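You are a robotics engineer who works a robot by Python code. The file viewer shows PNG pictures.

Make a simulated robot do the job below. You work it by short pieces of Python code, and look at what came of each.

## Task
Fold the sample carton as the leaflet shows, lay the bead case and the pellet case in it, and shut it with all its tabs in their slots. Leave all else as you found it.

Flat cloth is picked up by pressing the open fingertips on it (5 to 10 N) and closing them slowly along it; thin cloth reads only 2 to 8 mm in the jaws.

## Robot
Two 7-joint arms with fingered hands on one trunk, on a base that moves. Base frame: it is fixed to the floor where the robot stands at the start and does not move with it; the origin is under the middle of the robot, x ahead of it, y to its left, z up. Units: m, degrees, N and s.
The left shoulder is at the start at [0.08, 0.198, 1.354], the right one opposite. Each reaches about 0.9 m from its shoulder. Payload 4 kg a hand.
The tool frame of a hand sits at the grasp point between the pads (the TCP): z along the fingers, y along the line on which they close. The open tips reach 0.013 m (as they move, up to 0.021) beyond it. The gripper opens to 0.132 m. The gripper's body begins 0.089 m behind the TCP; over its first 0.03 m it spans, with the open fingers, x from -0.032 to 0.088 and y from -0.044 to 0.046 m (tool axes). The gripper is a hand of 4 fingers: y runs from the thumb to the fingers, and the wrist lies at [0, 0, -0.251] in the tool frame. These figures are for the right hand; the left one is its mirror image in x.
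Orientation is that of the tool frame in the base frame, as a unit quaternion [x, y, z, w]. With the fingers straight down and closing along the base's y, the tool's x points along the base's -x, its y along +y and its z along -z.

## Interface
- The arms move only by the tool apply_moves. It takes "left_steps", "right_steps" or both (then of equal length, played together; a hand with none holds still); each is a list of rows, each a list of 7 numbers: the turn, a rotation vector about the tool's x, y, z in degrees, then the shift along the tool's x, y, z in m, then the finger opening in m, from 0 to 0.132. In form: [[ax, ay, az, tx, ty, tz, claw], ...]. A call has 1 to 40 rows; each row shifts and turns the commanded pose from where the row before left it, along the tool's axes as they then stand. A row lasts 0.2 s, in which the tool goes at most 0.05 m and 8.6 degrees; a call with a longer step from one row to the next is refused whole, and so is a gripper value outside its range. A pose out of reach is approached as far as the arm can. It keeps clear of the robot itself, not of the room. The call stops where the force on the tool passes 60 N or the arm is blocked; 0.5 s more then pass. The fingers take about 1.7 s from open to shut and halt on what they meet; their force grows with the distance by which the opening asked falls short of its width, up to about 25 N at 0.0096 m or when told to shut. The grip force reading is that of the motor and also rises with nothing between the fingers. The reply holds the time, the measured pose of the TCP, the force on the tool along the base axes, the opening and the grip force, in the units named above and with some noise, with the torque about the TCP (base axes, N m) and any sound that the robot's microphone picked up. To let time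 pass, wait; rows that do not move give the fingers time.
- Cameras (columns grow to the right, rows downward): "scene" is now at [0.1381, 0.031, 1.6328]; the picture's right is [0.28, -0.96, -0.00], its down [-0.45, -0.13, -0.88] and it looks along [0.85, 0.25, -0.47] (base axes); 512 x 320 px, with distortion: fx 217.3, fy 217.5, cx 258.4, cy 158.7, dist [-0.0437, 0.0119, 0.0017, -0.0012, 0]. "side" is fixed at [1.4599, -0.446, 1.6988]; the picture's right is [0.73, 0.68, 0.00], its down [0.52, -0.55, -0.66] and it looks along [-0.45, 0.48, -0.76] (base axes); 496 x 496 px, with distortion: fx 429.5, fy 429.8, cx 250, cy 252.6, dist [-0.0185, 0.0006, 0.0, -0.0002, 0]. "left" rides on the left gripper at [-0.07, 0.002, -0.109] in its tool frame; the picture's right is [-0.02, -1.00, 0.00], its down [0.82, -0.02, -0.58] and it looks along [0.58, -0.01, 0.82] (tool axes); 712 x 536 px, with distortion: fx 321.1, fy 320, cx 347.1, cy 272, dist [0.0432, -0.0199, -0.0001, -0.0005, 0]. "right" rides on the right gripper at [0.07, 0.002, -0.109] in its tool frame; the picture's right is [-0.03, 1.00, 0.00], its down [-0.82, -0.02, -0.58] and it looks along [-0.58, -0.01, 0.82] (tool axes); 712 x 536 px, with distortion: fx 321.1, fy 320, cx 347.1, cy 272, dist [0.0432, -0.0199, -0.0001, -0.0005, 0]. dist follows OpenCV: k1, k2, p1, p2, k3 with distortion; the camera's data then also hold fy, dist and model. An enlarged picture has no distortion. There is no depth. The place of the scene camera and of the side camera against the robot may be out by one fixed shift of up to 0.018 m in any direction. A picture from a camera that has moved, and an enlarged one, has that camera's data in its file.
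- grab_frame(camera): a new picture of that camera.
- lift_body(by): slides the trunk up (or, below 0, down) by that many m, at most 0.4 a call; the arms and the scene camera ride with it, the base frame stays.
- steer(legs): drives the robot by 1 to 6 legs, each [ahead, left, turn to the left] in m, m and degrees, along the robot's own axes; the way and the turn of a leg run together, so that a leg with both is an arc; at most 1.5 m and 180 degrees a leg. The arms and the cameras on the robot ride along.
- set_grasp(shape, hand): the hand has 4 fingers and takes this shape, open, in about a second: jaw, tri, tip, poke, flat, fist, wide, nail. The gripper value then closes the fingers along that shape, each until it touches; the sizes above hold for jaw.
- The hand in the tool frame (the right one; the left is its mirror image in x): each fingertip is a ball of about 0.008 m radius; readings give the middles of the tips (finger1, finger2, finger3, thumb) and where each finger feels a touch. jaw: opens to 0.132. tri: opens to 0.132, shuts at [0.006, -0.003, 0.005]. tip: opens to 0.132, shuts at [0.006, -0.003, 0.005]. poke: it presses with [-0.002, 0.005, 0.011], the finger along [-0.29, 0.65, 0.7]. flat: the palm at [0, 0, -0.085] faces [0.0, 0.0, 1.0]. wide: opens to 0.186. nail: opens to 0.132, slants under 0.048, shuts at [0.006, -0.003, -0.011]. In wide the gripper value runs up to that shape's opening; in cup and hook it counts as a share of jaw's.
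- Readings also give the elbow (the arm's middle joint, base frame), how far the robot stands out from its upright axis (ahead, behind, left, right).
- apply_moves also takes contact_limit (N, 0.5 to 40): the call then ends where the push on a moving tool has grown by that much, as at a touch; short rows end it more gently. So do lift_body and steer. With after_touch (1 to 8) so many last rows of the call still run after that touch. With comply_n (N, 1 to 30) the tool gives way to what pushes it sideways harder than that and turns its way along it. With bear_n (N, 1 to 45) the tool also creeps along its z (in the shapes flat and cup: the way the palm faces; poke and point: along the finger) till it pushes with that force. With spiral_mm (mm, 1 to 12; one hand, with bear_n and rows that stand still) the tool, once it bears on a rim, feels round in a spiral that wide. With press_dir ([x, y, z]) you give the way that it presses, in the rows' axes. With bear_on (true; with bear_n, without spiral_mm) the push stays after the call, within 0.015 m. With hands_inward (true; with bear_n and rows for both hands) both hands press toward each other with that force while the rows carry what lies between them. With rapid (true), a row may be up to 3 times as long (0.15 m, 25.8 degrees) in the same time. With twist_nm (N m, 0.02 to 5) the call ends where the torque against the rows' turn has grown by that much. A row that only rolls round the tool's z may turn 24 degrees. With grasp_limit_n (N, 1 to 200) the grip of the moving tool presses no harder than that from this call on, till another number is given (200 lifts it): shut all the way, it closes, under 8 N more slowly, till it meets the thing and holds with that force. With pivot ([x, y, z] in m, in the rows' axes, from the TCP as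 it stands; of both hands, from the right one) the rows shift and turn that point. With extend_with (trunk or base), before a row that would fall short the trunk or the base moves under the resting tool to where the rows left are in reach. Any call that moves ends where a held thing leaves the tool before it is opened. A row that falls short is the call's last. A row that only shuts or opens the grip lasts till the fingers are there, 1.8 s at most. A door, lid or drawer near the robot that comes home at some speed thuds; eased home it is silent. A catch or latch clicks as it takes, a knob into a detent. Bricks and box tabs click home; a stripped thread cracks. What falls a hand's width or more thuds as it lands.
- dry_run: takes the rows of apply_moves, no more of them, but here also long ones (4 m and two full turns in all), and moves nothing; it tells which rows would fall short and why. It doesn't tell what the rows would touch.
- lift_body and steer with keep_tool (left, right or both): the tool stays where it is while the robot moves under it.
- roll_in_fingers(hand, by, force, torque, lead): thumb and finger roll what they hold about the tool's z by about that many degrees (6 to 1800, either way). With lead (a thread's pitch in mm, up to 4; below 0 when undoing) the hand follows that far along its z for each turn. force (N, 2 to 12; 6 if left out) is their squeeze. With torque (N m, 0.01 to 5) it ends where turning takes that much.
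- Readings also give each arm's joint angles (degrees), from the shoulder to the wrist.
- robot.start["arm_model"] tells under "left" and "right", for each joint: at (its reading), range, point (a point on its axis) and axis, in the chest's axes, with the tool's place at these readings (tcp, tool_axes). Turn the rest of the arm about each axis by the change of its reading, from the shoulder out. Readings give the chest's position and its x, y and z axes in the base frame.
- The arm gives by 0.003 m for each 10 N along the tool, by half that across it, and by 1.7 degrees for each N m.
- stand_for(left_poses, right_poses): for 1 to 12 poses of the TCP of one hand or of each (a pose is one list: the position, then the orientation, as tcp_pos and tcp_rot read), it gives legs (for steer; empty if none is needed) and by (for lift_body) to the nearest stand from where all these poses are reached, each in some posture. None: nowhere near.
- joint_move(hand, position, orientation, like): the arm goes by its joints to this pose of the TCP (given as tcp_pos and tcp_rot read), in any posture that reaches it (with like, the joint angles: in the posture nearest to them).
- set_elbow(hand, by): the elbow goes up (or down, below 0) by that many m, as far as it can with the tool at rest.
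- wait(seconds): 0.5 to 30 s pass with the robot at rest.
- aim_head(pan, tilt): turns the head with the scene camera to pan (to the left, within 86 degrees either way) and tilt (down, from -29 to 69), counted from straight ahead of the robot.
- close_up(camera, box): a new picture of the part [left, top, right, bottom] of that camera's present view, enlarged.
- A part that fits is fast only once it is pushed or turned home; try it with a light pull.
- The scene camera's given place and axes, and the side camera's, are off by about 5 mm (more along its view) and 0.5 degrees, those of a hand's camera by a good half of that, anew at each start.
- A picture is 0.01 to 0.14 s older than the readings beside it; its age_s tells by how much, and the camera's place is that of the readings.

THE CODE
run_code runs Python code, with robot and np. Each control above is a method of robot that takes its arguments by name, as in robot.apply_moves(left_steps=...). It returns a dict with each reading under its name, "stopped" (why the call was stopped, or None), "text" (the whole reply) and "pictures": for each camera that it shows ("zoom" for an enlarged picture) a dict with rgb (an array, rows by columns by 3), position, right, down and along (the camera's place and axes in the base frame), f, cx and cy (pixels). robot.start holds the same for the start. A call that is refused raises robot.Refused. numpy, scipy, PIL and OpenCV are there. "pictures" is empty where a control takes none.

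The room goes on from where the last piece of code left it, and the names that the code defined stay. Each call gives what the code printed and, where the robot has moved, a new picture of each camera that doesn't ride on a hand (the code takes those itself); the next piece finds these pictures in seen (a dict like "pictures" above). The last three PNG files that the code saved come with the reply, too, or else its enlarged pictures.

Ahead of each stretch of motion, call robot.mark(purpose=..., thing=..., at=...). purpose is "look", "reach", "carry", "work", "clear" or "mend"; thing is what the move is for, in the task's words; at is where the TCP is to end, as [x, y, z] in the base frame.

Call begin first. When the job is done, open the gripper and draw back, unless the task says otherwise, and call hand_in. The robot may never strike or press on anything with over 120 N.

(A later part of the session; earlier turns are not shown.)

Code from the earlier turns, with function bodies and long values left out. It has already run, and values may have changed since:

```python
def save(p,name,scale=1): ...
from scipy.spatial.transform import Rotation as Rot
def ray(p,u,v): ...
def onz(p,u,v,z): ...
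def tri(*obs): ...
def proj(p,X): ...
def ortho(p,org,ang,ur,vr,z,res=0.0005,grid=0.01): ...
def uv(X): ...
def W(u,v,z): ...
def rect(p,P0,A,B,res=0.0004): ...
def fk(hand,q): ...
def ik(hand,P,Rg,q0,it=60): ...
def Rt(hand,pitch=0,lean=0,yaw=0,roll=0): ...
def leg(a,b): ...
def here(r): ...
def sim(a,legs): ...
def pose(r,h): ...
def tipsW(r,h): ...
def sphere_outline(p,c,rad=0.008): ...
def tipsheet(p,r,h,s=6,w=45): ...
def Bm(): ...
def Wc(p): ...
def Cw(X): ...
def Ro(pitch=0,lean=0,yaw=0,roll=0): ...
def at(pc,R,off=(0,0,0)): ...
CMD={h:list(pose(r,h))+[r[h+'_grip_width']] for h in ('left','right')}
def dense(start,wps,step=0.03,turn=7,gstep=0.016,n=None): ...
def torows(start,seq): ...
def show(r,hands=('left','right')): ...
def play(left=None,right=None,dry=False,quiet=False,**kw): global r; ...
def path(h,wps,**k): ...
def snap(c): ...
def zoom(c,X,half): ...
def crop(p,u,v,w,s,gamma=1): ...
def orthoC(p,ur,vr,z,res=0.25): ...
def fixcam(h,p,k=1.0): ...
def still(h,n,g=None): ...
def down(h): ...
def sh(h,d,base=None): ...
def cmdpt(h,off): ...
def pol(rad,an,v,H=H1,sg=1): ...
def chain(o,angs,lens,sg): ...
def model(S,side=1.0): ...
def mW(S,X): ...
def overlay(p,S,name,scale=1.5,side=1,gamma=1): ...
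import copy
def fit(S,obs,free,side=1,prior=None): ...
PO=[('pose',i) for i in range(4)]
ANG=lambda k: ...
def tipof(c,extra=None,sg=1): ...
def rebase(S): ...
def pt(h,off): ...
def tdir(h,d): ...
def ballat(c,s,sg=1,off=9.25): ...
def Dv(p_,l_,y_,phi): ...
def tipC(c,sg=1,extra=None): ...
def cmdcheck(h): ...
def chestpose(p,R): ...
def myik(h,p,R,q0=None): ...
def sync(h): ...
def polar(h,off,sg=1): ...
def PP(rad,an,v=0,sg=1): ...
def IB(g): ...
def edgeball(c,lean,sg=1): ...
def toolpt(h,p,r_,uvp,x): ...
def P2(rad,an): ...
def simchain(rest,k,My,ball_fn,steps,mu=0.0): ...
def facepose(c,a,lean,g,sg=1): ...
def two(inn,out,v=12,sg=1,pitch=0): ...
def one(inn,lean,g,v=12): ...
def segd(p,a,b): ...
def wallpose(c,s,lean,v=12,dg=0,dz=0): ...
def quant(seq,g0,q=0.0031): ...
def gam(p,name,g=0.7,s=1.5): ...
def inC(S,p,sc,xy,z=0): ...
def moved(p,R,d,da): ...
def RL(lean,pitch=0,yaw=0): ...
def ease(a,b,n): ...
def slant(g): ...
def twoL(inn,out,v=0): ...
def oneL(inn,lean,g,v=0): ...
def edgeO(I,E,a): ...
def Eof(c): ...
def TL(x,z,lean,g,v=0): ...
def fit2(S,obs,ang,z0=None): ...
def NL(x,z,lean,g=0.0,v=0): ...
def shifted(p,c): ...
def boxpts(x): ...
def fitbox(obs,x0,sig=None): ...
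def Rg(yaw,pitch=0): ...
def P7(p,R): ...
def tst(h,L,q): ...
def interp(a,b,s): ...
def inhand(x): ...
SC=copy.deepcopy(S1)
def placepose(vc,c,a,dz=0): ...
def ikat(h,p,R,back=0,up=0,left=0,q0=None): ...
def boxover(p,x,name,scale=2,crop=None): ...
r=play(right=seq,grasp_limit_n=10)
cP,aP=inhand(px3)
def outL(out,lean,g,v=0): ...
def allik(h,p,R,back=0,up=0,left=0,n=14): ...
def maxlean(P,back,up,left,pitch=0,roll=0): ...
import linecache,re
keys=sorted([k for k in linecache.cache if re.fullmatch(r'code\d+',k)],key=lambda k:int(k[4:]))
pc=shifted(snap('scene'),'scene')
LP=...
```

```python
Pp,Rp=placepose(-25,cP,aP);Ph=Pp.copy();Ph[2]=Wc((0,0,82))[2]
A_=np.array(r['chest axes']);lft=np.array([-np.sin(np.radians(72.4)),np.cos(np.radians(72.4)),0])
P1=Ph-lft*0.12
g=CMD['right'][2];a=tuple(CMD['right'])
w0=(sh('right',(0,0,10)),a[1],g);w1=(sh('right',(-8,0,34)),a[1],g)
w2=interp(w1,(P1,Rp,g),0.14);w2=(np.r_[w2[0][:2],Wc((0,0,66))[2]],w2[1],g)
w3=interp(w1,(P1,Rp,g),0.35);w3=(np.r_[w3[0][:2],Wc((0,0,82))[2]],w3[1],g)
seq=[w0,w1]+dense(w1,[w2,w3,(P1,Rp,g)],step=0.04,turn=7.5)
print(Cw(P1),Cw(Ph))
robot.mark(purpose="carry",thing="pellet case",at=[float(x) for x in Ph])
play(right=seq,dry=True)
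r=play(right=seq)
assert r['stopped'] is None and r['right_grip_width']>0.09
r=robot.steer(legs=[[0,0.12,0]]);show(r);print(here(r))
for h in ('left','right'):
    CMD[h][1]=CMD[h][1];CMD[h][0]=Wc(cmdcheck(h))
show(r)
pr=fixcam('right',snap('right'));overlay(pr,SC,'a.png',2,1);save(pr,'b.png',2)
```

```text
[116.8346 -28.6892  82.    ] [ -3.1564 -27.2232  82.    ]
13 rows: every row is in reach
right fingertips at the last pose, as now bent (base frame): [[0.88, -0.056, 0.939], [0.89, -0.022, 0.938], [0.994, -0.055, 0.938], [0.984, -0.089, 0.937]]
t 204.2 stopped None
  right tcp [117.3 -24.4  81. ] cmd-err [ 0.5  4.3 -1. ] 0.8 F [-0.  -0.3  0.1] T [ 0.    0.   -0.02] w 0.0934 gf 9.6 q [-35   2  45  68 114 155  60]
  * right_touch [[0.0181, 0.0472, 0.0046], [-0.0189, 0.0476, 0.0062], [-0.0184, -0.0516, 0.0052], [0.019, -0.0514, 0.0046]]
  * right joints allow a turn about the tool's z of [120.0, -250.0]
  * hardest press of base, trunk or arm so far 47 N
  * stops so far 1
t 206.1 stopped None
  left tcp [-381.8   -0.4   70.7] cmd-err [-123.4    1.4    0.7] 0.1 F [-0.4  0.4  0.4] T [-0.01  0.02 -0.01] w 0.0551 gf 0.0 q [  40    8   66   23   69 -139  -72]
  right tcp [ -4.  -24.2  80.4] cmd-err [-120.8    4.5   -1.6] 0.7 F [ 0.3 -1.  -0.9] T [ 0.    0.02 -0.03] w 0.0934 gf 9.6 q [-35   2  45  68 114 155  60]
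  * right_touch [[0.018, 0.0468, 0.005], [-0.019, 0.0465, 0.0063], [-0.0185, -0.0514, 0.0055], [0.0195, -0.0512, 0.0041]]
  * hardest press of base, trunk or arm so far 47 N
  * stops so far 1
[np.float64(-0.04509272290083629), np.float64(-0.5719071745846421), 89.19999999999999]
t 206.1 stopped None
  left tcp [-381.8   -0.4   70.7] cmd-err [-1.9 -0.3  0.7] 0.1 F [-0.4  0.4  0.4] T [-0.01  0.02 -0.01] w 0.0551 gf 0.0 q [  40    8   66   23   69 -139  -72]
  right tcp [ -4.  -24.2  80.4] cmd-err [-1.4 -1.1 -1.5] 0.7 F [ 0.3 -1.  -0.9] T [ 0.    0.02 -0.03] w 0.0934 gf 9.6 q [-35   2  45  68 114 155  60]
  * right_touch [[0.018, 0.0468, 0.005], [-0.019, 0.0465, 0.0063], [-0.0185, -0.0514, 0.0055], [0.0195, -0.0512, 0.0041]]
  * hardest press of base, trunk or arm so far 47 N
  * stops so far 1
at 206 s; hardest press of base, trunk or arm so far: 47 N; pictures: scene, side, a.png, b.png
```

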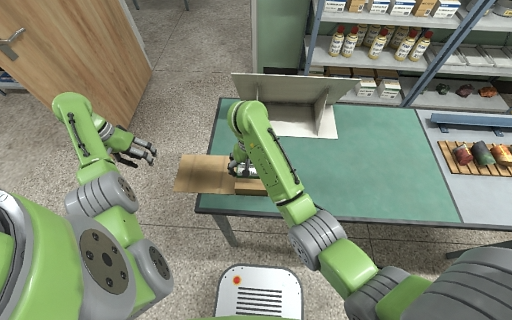

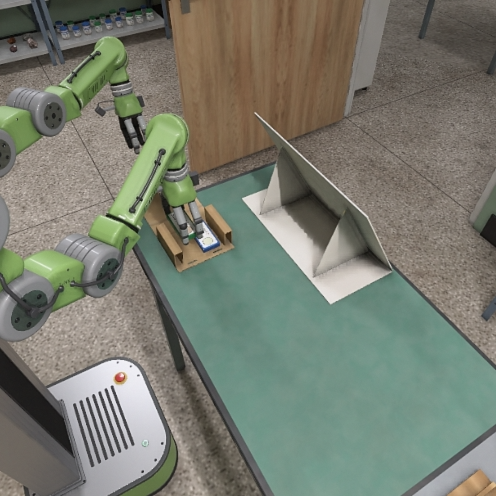

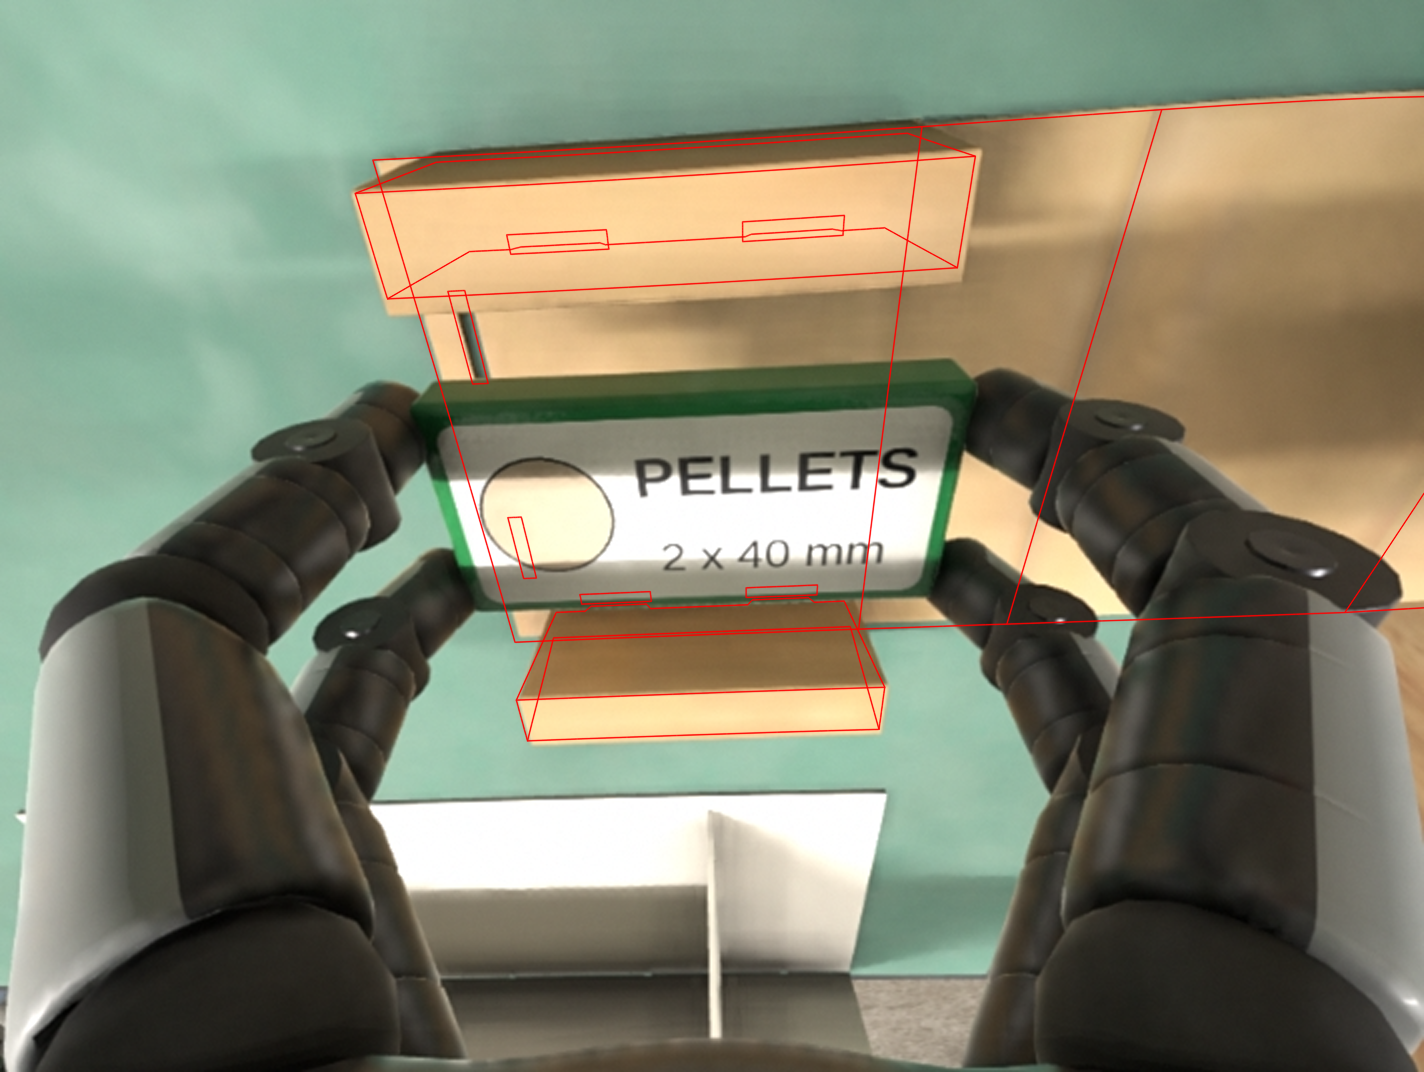

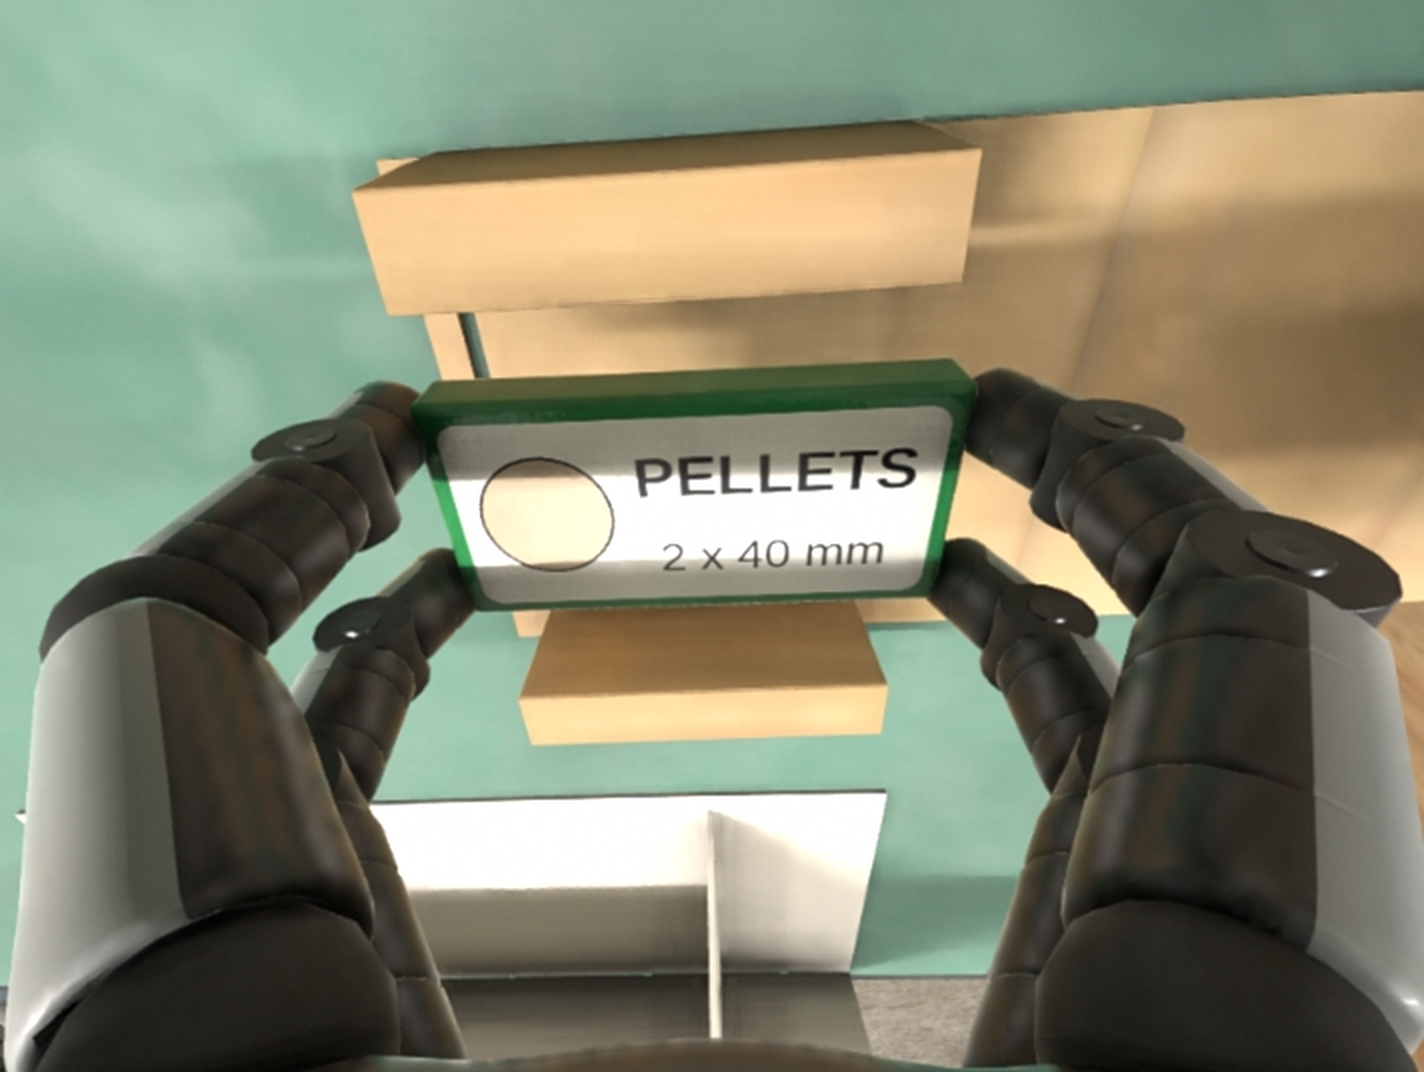

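```python
print(PO,ANG('R'))
for h in ('left','right'):
    p,R=pose(r,h);print(h,np.round(Bm().T@Rot.from_matrix(R@CMD[h][1].T).as_rotvec()*57.3,2))
T=fit2(SC,[(pr,2,{'Fr+':(377,160),'Fl+':(519,636),'B2r+':(1153,107),'B1l+':(869,623),'L2f-':(534,745),'L2b-':(882,732),'R2f-':(354,189),'R2b-':(982,149),'R3f-':(388,316),'R3b-':(962,281),'L3f-':(520,698),'L3b-':(887,684)},np.array(SC['pose']),np.array([20,20,3,10]))],[('R',0),('R',1),('L',0),('L',1)])[0]
N,_=model(T,-1)
for k in ('R3f','R3b','L3f','L3b'): print(k,np.round(Cw(mW(T,N[k])),1))
overlay(pr,T,'a.png',2,-1)
z=zoom('side',Wc((0,0,20)),50);save(z,'b.png',1.6)
```

```text
[('pose', 0), ('pose', 1), ('pose', 2), ('pose', 3)] [('R', 0), ('R', 1), ('R', 2)]
left [ 0.09 -0.07  0.02]
right [-0.02  0.16 -0.65]
{'R': [93.1, 76.4, 92.0], 'L': [86.7, 94.9, 92.0], 'B': [0, 0, 0], 'pose': [-1.9, -1.9, 0.5, -89.0]} [] res [ 0.5  0.6  0.3  1.3  2.7 -0.8 -4.2  0.6 -0.3  0.3 -0.2  0.4  1.4  0.2 -2.3 -0.8  0.2 -0.2  0.1 -0.1 -0.2 -0.   0.8 -0.3 -0.   0.  -0.7  0.   0.  -0.1 -0.
  0. ]
R3f [ 54.9 -56.2  54.4]
R3b [-56.9 -58.1  54.4]
L3f [52.9 59.2 50. ]
L3b [-58.9  57.3  50. ]
at 206 s; hardest press of base, trunk or arm so far: 47 N; pictures: a.png, b.png
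```

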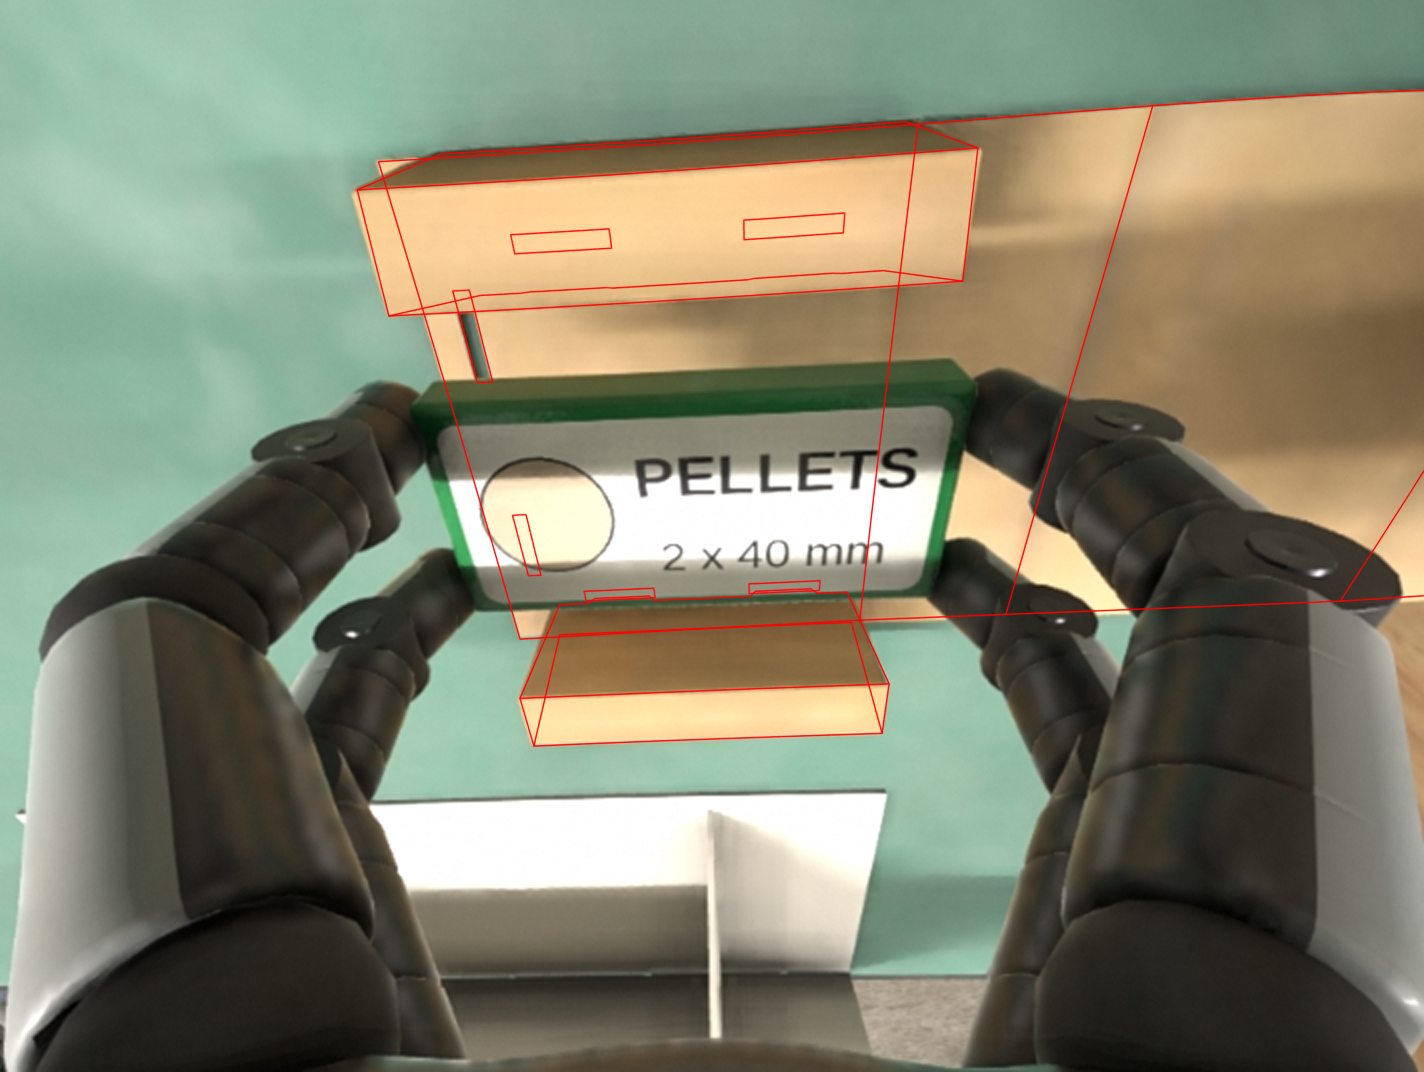

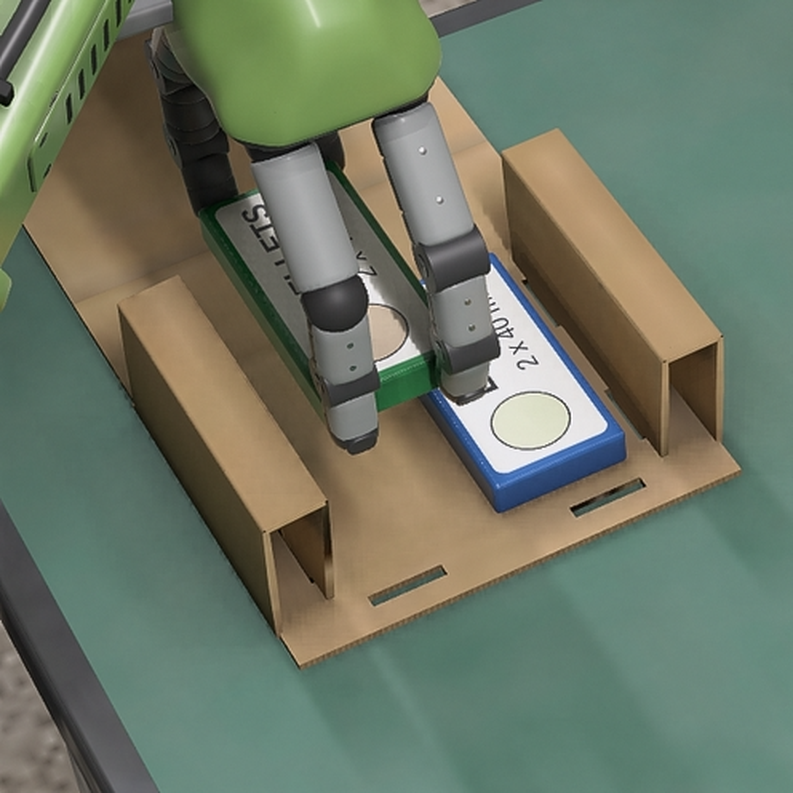

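```python
zs=shifted(z,'side')
D={'R2f-':(266,531),'R3f-':(328,503),'R4f-':(334,597),'R2b-':(118,304),'R3b-':(179,275),'L2f-':(722,336),'L3f-':(665,361),'L4f-':(664,456),'L2b-':(557,128),'L3b-':(502,153),'Fr+':(301,663),'Fl+':(742,469),'Fso2r+':(447,574),'Fsi1r+':(369,597),'Fso1l+':(648,486),'Fsi2l+':(570,508)}
T2=fit2(SC,[(zs,1.6,D,np.array(SC['pose']),np.array([20,20,1,10]))],ANG('R')+ANG('L'))[0]
N,_=model(T2,-1)
for k in ('R2f','R3f','R4f','Rtof','L2f','L3f','L4f','Ltof'): print(k,np.round(N[k],1))
overlay(zs,T2,'a.png',2.2,-1)
z2=zoom('side',Wc((50,-62,20)),20);save(z2,'b.png',1.8)
```

```text
{'R': [92.2, 83.7, 98.2], 'L': [86.8, 93.8, 89.3], 'B': [0, 0, 0], 'pose': [2.2, -2.5, 3.4, -88.8]} [] res [-1.2  0.5  0.6 -1.4 -0.  -0.1  0.1  0.5  0.8  1.1  0.8 -0.5 -1.2  0.3 -0.1 -0.2  1.3  1.  -0.5  0.1  0.   0.9 -0.4 -0.2  0.9 -0.5  0.3 -0.7 -1.2 -0.1 -0.1
 -0.3  0.2 -0.   0.8  0.1  0.  -0.   0.1 -0.  -0.  -0. ]
R2f [77.3 55.9 50.1]
R3f [55.6 55.9 51.5]
R4f [58.6 52.7  4.2]
Rtof [58.8 40.2  1.2]
L2f [-81.8  55.9  50. ]
L3f [-60.1  55.9  49.8]
L4f [-59.7  52.7   2.5]
Ltof [-59.7  40.2  -0.5]
at 206 s; hardest press of base, trunk or arm so far: 47 N; pictures: a.png, b.png
```

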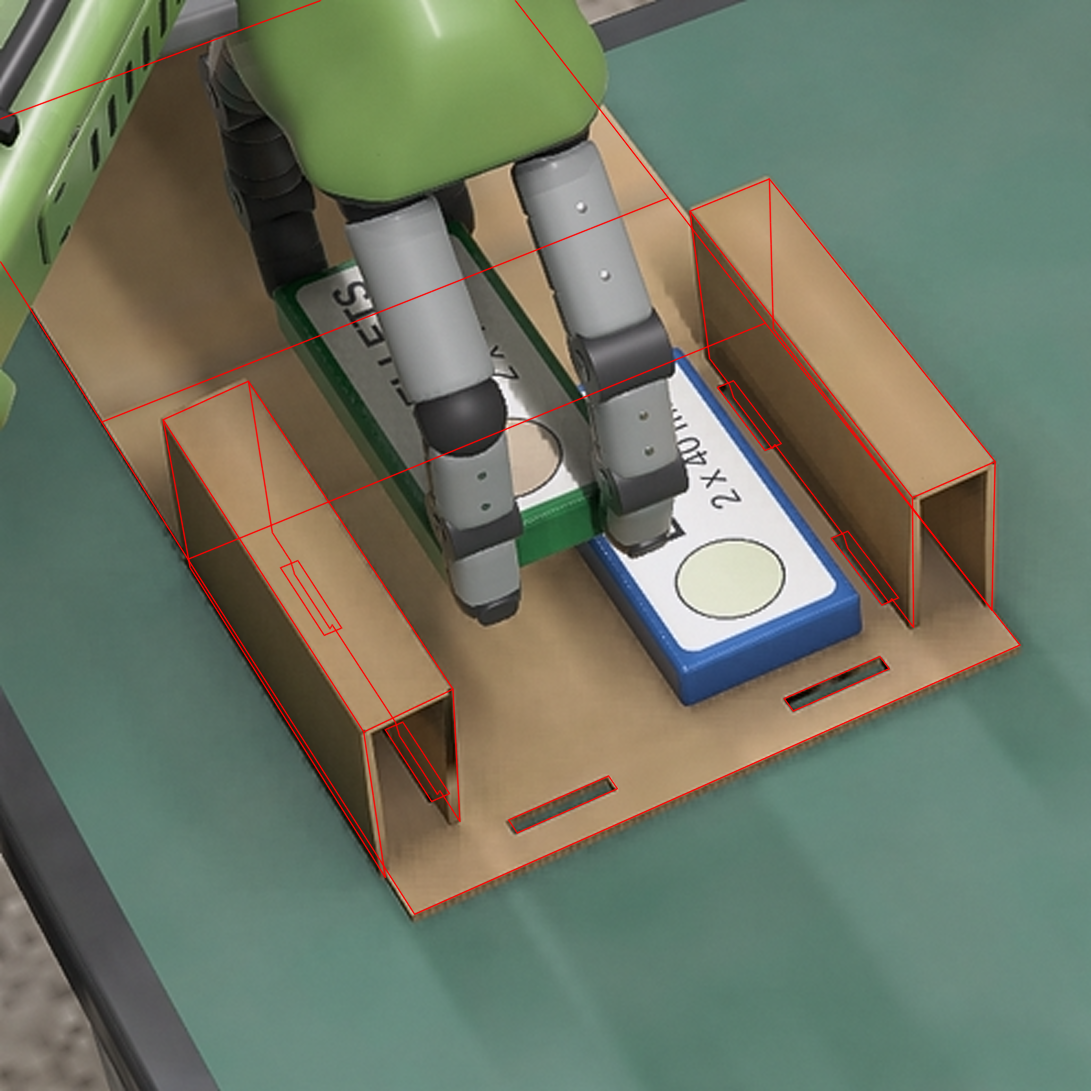

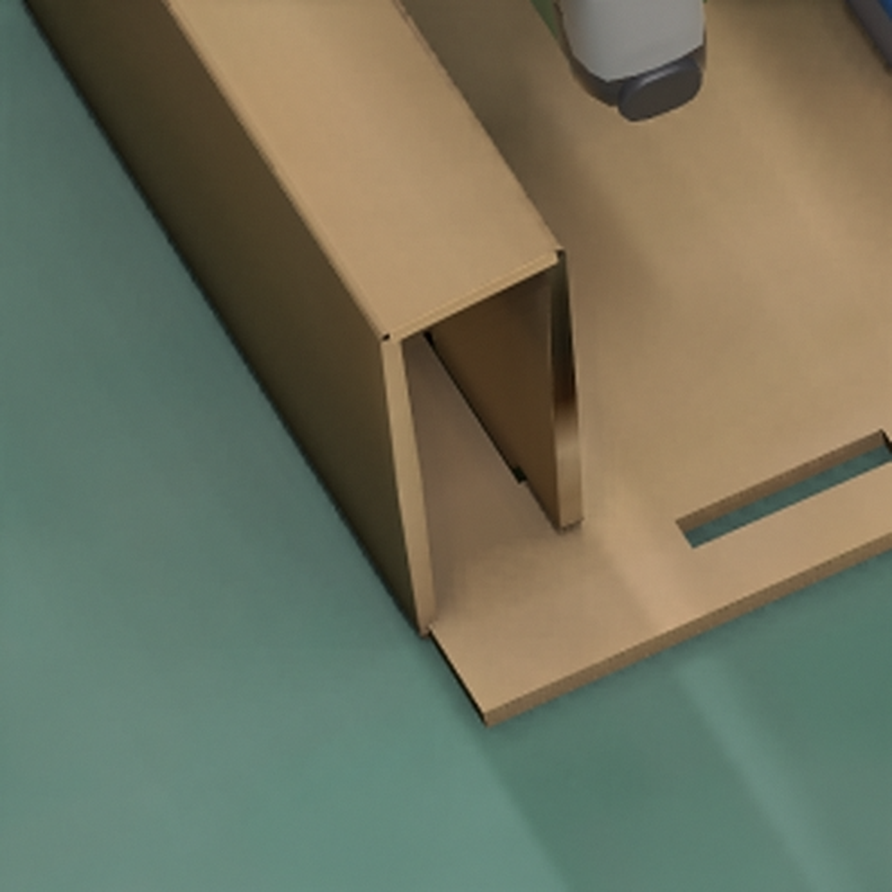

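```python
for nm,xy,zz in (('near front bottom',(686,707),2.5),('near front top',(682,671),15.5),('far front top',(860,597),15.5),('far front bottom',(861,629),2.5),('near edge bottom',(578,552),2.5),('far back top',(678,348),15.5)):
    print(nm,np.round(inC(T2,zs,2.2,xy,zz),1))
```

```text
near front bottom [-2.  47.4  2.5]
near front top [-2.  47.6 15.5]
far front top [-48.4  48.6  15.5]
far front bottom [-48.8  47.    2.5]
near edge bottom [ -2.3 -10.2   2.5]
far back top [-49.6 -47.6  15.5]
at 206 s; hardest press of base, trunk or arm so far: 47 N; pictures: none, as the robot has not moved
```

```python
SC=copy.deepcopy(T2);SC['pose']=list(T['pose'])
CMD['right'][1]=Rot.from_rotvec([0,0,np.radians(-0.65)]).as_matrix()@CMD['right'][1]
Pp,Rp=placepose(-23.8,cP,aP)
err=pose(r,'right')[0]-CMD['right'][0];err[2]=0
Pp=Pp-0.6*err
print(Cw(Pp),np.round(np.degrees(Rot.from_matrix(CMD['right'][1].T@Rp).as_rotvec()),1))
g=CMD['right'][2]
def atz(z): return (np.r_[Pp[:2],Wc((0,0,z))[2]],Rp,g)
robot.mark(purpose="carry",thing="pellet case",at=[float(x) for x in Pp])
r=play(right=[atz(74),atz(58),atz(42),atz(30),atz(23)])
print(np.round(Cw(pose(r,'right')[0]+pose(r,'right')[1]@cP/1000),1))
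z=zoom('side',Wc((0,0,20)),50);save(z,'b.png',1.6)
pr=fixcam('right',snap('right'));save(pr,'a.png',1.5)
```

```text
[ -2.9947 -25.3352  15.054 ] [ 0.  0. -1.]
t 208.1 stopped None
  right tcp [ -3.2 -24.2  21.5] cmd-err [-0.2  1.2 -1.5] 0.2 F [ 0.1 -0.3 -0.1] T [ 0.02  0.02 -0.02] w 0.0934 gf 9.7 q [-35   6  30  73 126 140  70]
  * right_touch [[0.0175, 0.0466, 0.0051], [-0.02, 0.0477, 0.0066], [-0.0175, -0.0503, 0.0045], [0.0192, -0.0504, 0.0046]]
  * right joints allow a turn about the tool's z of [100.0, -260.0]
  * hardest press of base, trunk or arm so far 47 N
  * stops so far 1
[ -0.9 -23.8   9.4]
at 208 s; hardest press of base, trunk or arm so far: 47 N; pictures: scene, side, b.png, a.png
```

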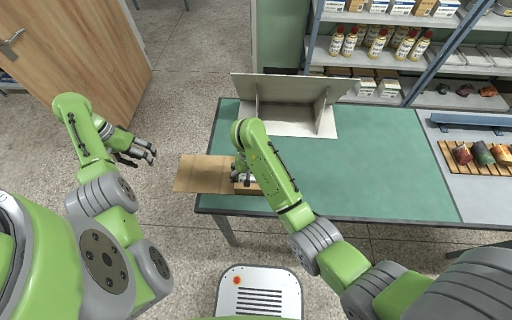

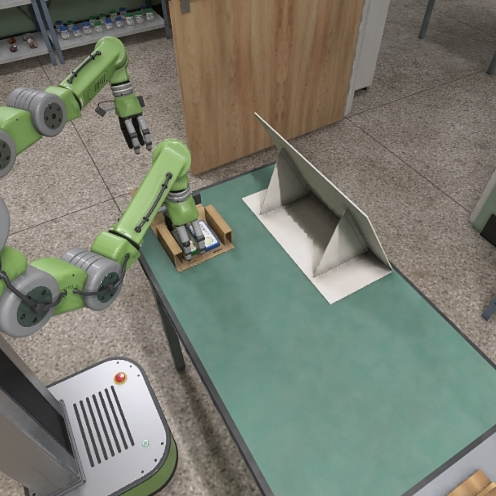

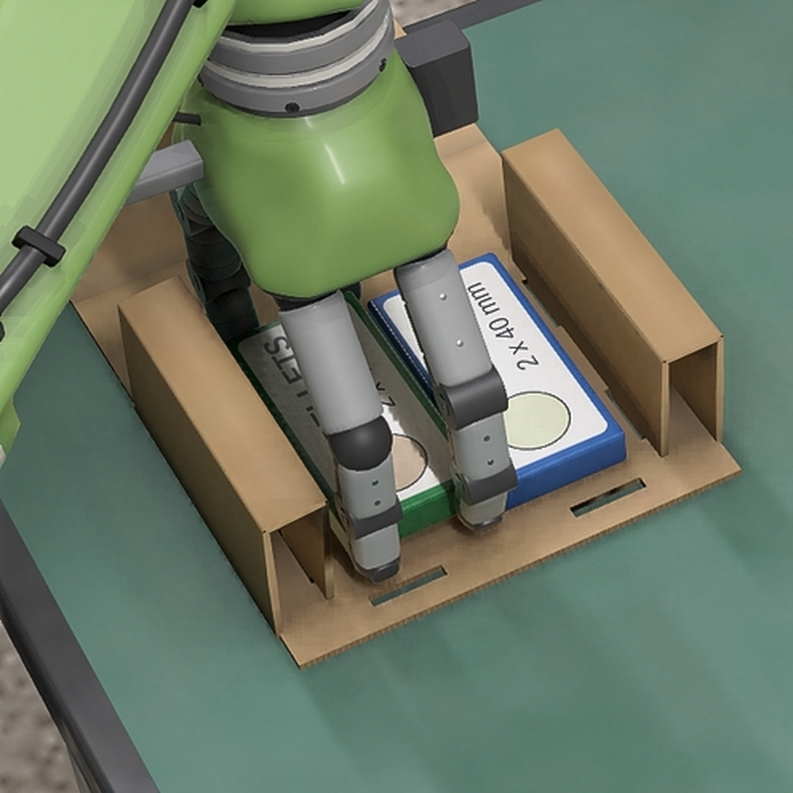

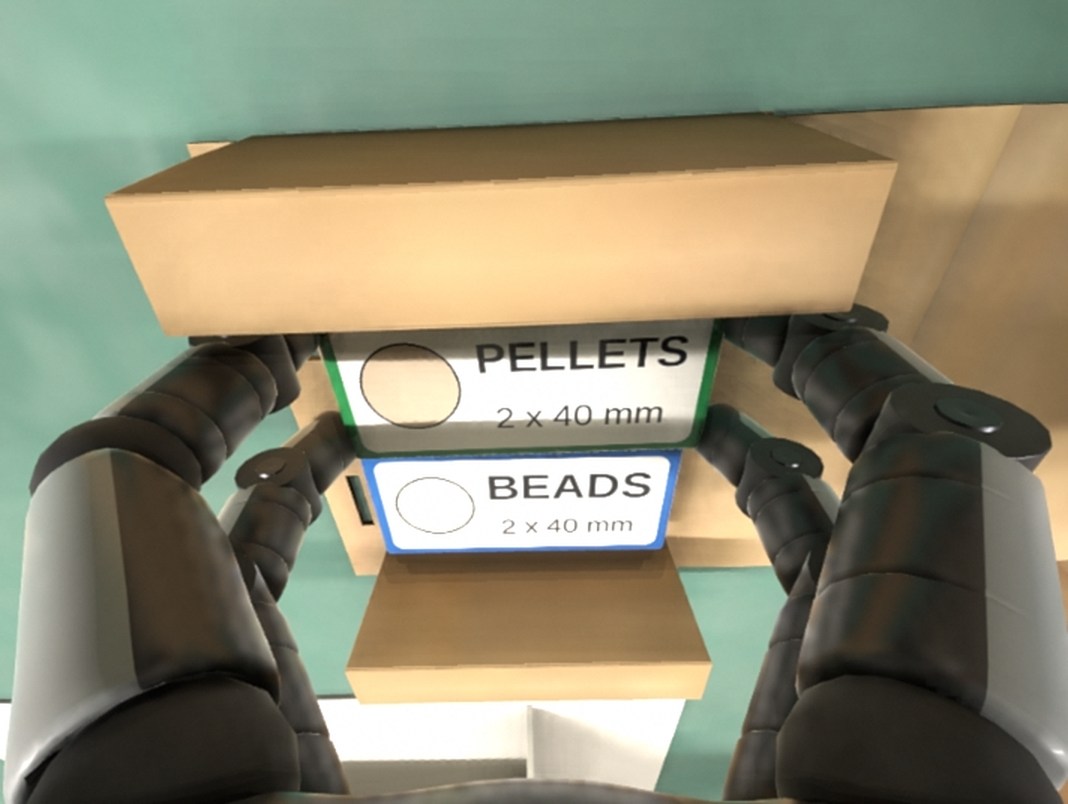

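```python
Pp=Pp+Bm()@np.array([-0.5,-0.8,0])/1000
r=play(right=[atz(19.5),atz(17),atz(15),atz(13.5),atz(12)],contact_limit=3)
print(np.round(Cw(pose(r,'right')[0]+pose(r,'right')[1]@cP/1000),1),cmdcheck('right'))
z=zoom('side',Wc((0,0,20)),50);save(z,'b.png',1.6)
```

```text
t 209.6 stopped stopped in row 5 (right hand): the force on the tool changed by as much as was asked; the commanded pose now lies on the row's line, as far along as the tool got
  right tcp [ -4.1 -25.2  16.7] cmd-err [0. 0. 0.] 0.2 F [0.2 0.2 0.2] T [ 0.04 -0.01  0.02] w 0.0933 gf 10.2 q [-35   6  29  73 127 139  72]
  * right_touch [[0.0181, 0.0465, 0.0049], [-0.019, 0.0464, 0.0056], [-0.0176, -0.0518, 0.0054], [0.0197, -0.0513, 0.0047]]
  * right joints allow a turn about the tool's z of [100.0, -260.0]
  * hardest press of base, trunk or arm so far 47 N
  * stops so far 1
  * stopped in row 5 (right hand) the force on the tool changed by as much as was asked; the commanded pose now lies on the row's line, as far along as the tool got
[ -1.8 -24.9   4.6] [ -3.9982 -26.15    15.925 ]
at 210 s; hardest press of base, trunk or arm so far: 47 N; pictures: scene, side, b.png
```

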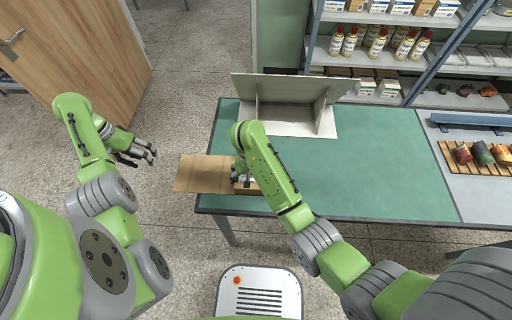

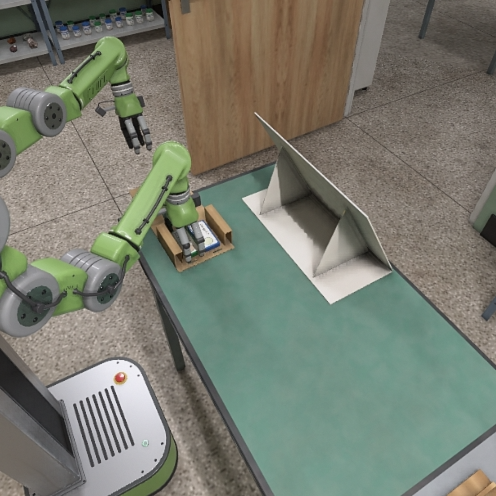

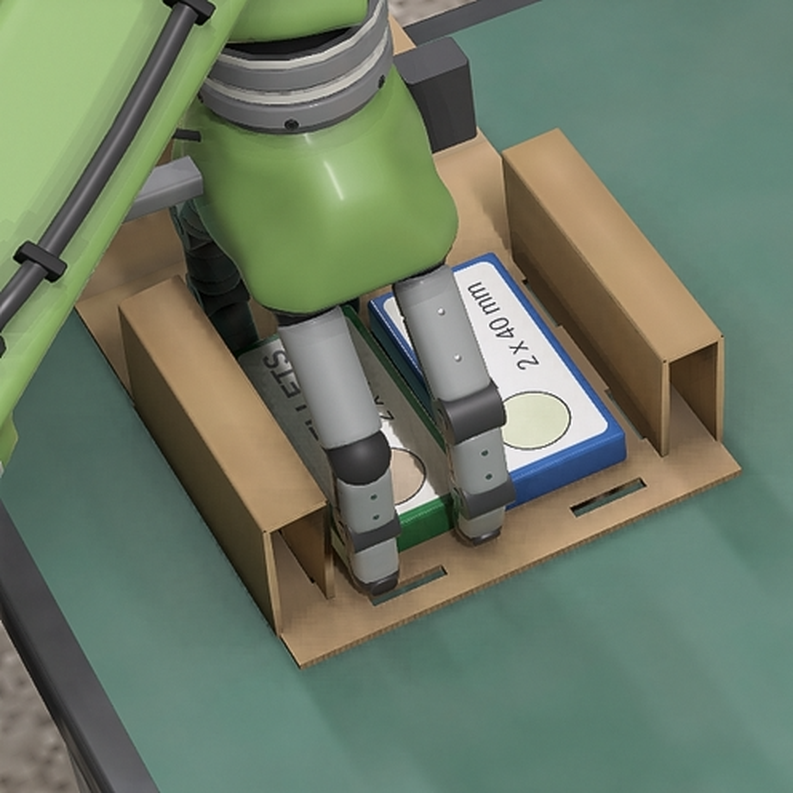

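```python
CMD['right'][0]=Wc(cmdcheck('right'))
RH=Ro(25,20);PH,_=at((33,9,25),RH,(18,-8,5));print('hold tcp',Cw(PH))
R0=CMD['right'][1];p0=CMD['right'][0]
rel=[(sh('right',(0,0,1)),R0,0.118),(sh('right',(0,0,2)),R0,0.118),(sh('right',(0,0,3)),R0,0.118),(sh('right',(0,0.5,12)),R0,0.118),(sh('right',(0,1,26)),R0,0.118)]
a=rel[-1];b=(PH+[0,0,0.003],RH,0.0);mv=[]
for k,(s,zz,g) in enumerate(zip((0.08,0.22,0.38,0.54,0.69,0.82,0.92,0.98,1,1,1),(52,56,57,57,56,54,51,48,45,43,None),(0.10,0.085,0.07,0.055,0.04,0.025,0.01,0,0,0,0))):
    p,R,_=interp(a,b,s)
    if zz: p=np.r_[p[:2],Wc((0,0,zz))[2]]
    mv.append((p,R,g))
sR=rel+mv
vL=-6
LEAN=24;GL=0.132
under=oneL((277,-22),LEAN,GL,vL)
wl=[oneL((312,30),LEAN,GL,vL),oneL((303,-14),LEAN,GL,vL),oneL((292,-26),LEAN,GL,vL),oneL((281,-26),LEAN,GL,vL)]
sL=dense(CMD['left'],wl,n=len(sR)-3,gstep=0.02)
sL=[(p,R,GL) for p,R,g in sL]
sL=[tuple(CMD['left'])]*3+sL
for p,R,g in sL[3:]: print(np.round(Cw(p+R@IB(g)/1000)),end=' ')
print()
d=play(left=sL,right=sR,dry=True)
```

```text
hold tcp [29.6341 23.2004 39.1428]
[-309.   -0.   82.] [-309.   -1.   75.] [-310.   -2.   67.] [-310.   -3.   60.] [-311.   -4.   52.] [-311.   -4.   45.] [-312.   -5.   37.] [-312.   -6.   30.] [-309.   -6.   16.] [-306.   -6.    2.] [-303.   -6.  -12.] [-294.   -6.  -23.] [-281.   -6.  -26.] 
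16 rows: every row is in reach
left fingertips at the last pose, as now bent (base frame): [[0.521, 0.072, 0.819], [0.531, 0.107, 0.819], [0.47, 0.126, 0.791], [0.46, 0.091, 0.79]]
right fingertips at the last pose, as now bent (base frame): [[0.81, 0.019, 0.909], [0.824, 0.049, 0.923], [0.922, 0.019, 0.886], [0.908, -0.01, 0.871]]
at 210 s; hardest press of base, trunk or arm so far: 47 N; pictures: scene, side
```

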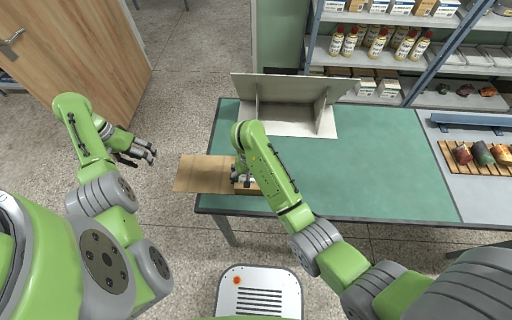

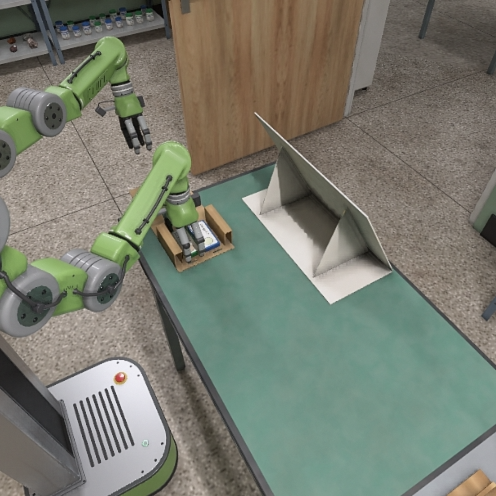

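```python
robot.mark(purpose="reach",thing="lid of the sample carton",at=[float(x) for x in sL[-1][0]])
r=play(left=sL,right=sR)
print(pt('right',(18,-8,5)),r['left_fingertips'])
z=zoom('side',Wc((0,0,40)),60);save(z,'b.png',1.6)
pL=fixcam('left',snap('left'));overlay(pL,SC,'a.png',1.5,1)
pr=fixcam('right',snap('right'));overlay(pr,SC,'c.png',1.5,1)
```

```text
t 213.3 stopped None
  left tcp [-349.5   -5.5  -51.4] cmd-err [1.1 0.5 0.1] 0.4 F [ 1.3 -0.  -0.4] T [0.01 0.01 0.03] w 0.1311 gf 0.1 q [  40   12   43   28   59 -120  -88]
  right tcp [30.2 23.6 43.2] cmd-err [0.6 0.4 1.1] 0.3 F [ 1.8 -1.2  1.7] T [-0.03 -0.05  0.03] w 0.0061 gf 0.1 q [-26  -9  21 102 156  99  90]
  * right_touch [None, None, None, [0.0227, -0.0168, 0.0137]]
  * left joints allow a turn about the tool's z of [90.0, -270.0]
  * right joints allow a turn about the tool's z of [80.0, -260.0]
  * hardest press of base, trunk or arm so far 47 N
  * stops so far 1
[33.4882  9.3587 29.0896] [[-0.0179, 0.0737, 0.0049], [0.0176, 0.0734, 0.0053], [0.0172, -0.0739, 0.006], [-0.018, -0.0736, 0.0048]]
at 213 s; hardest press of base, trunk or arm so far: 47 N; pictures: scene, side, b.png, a.png, c.png
```

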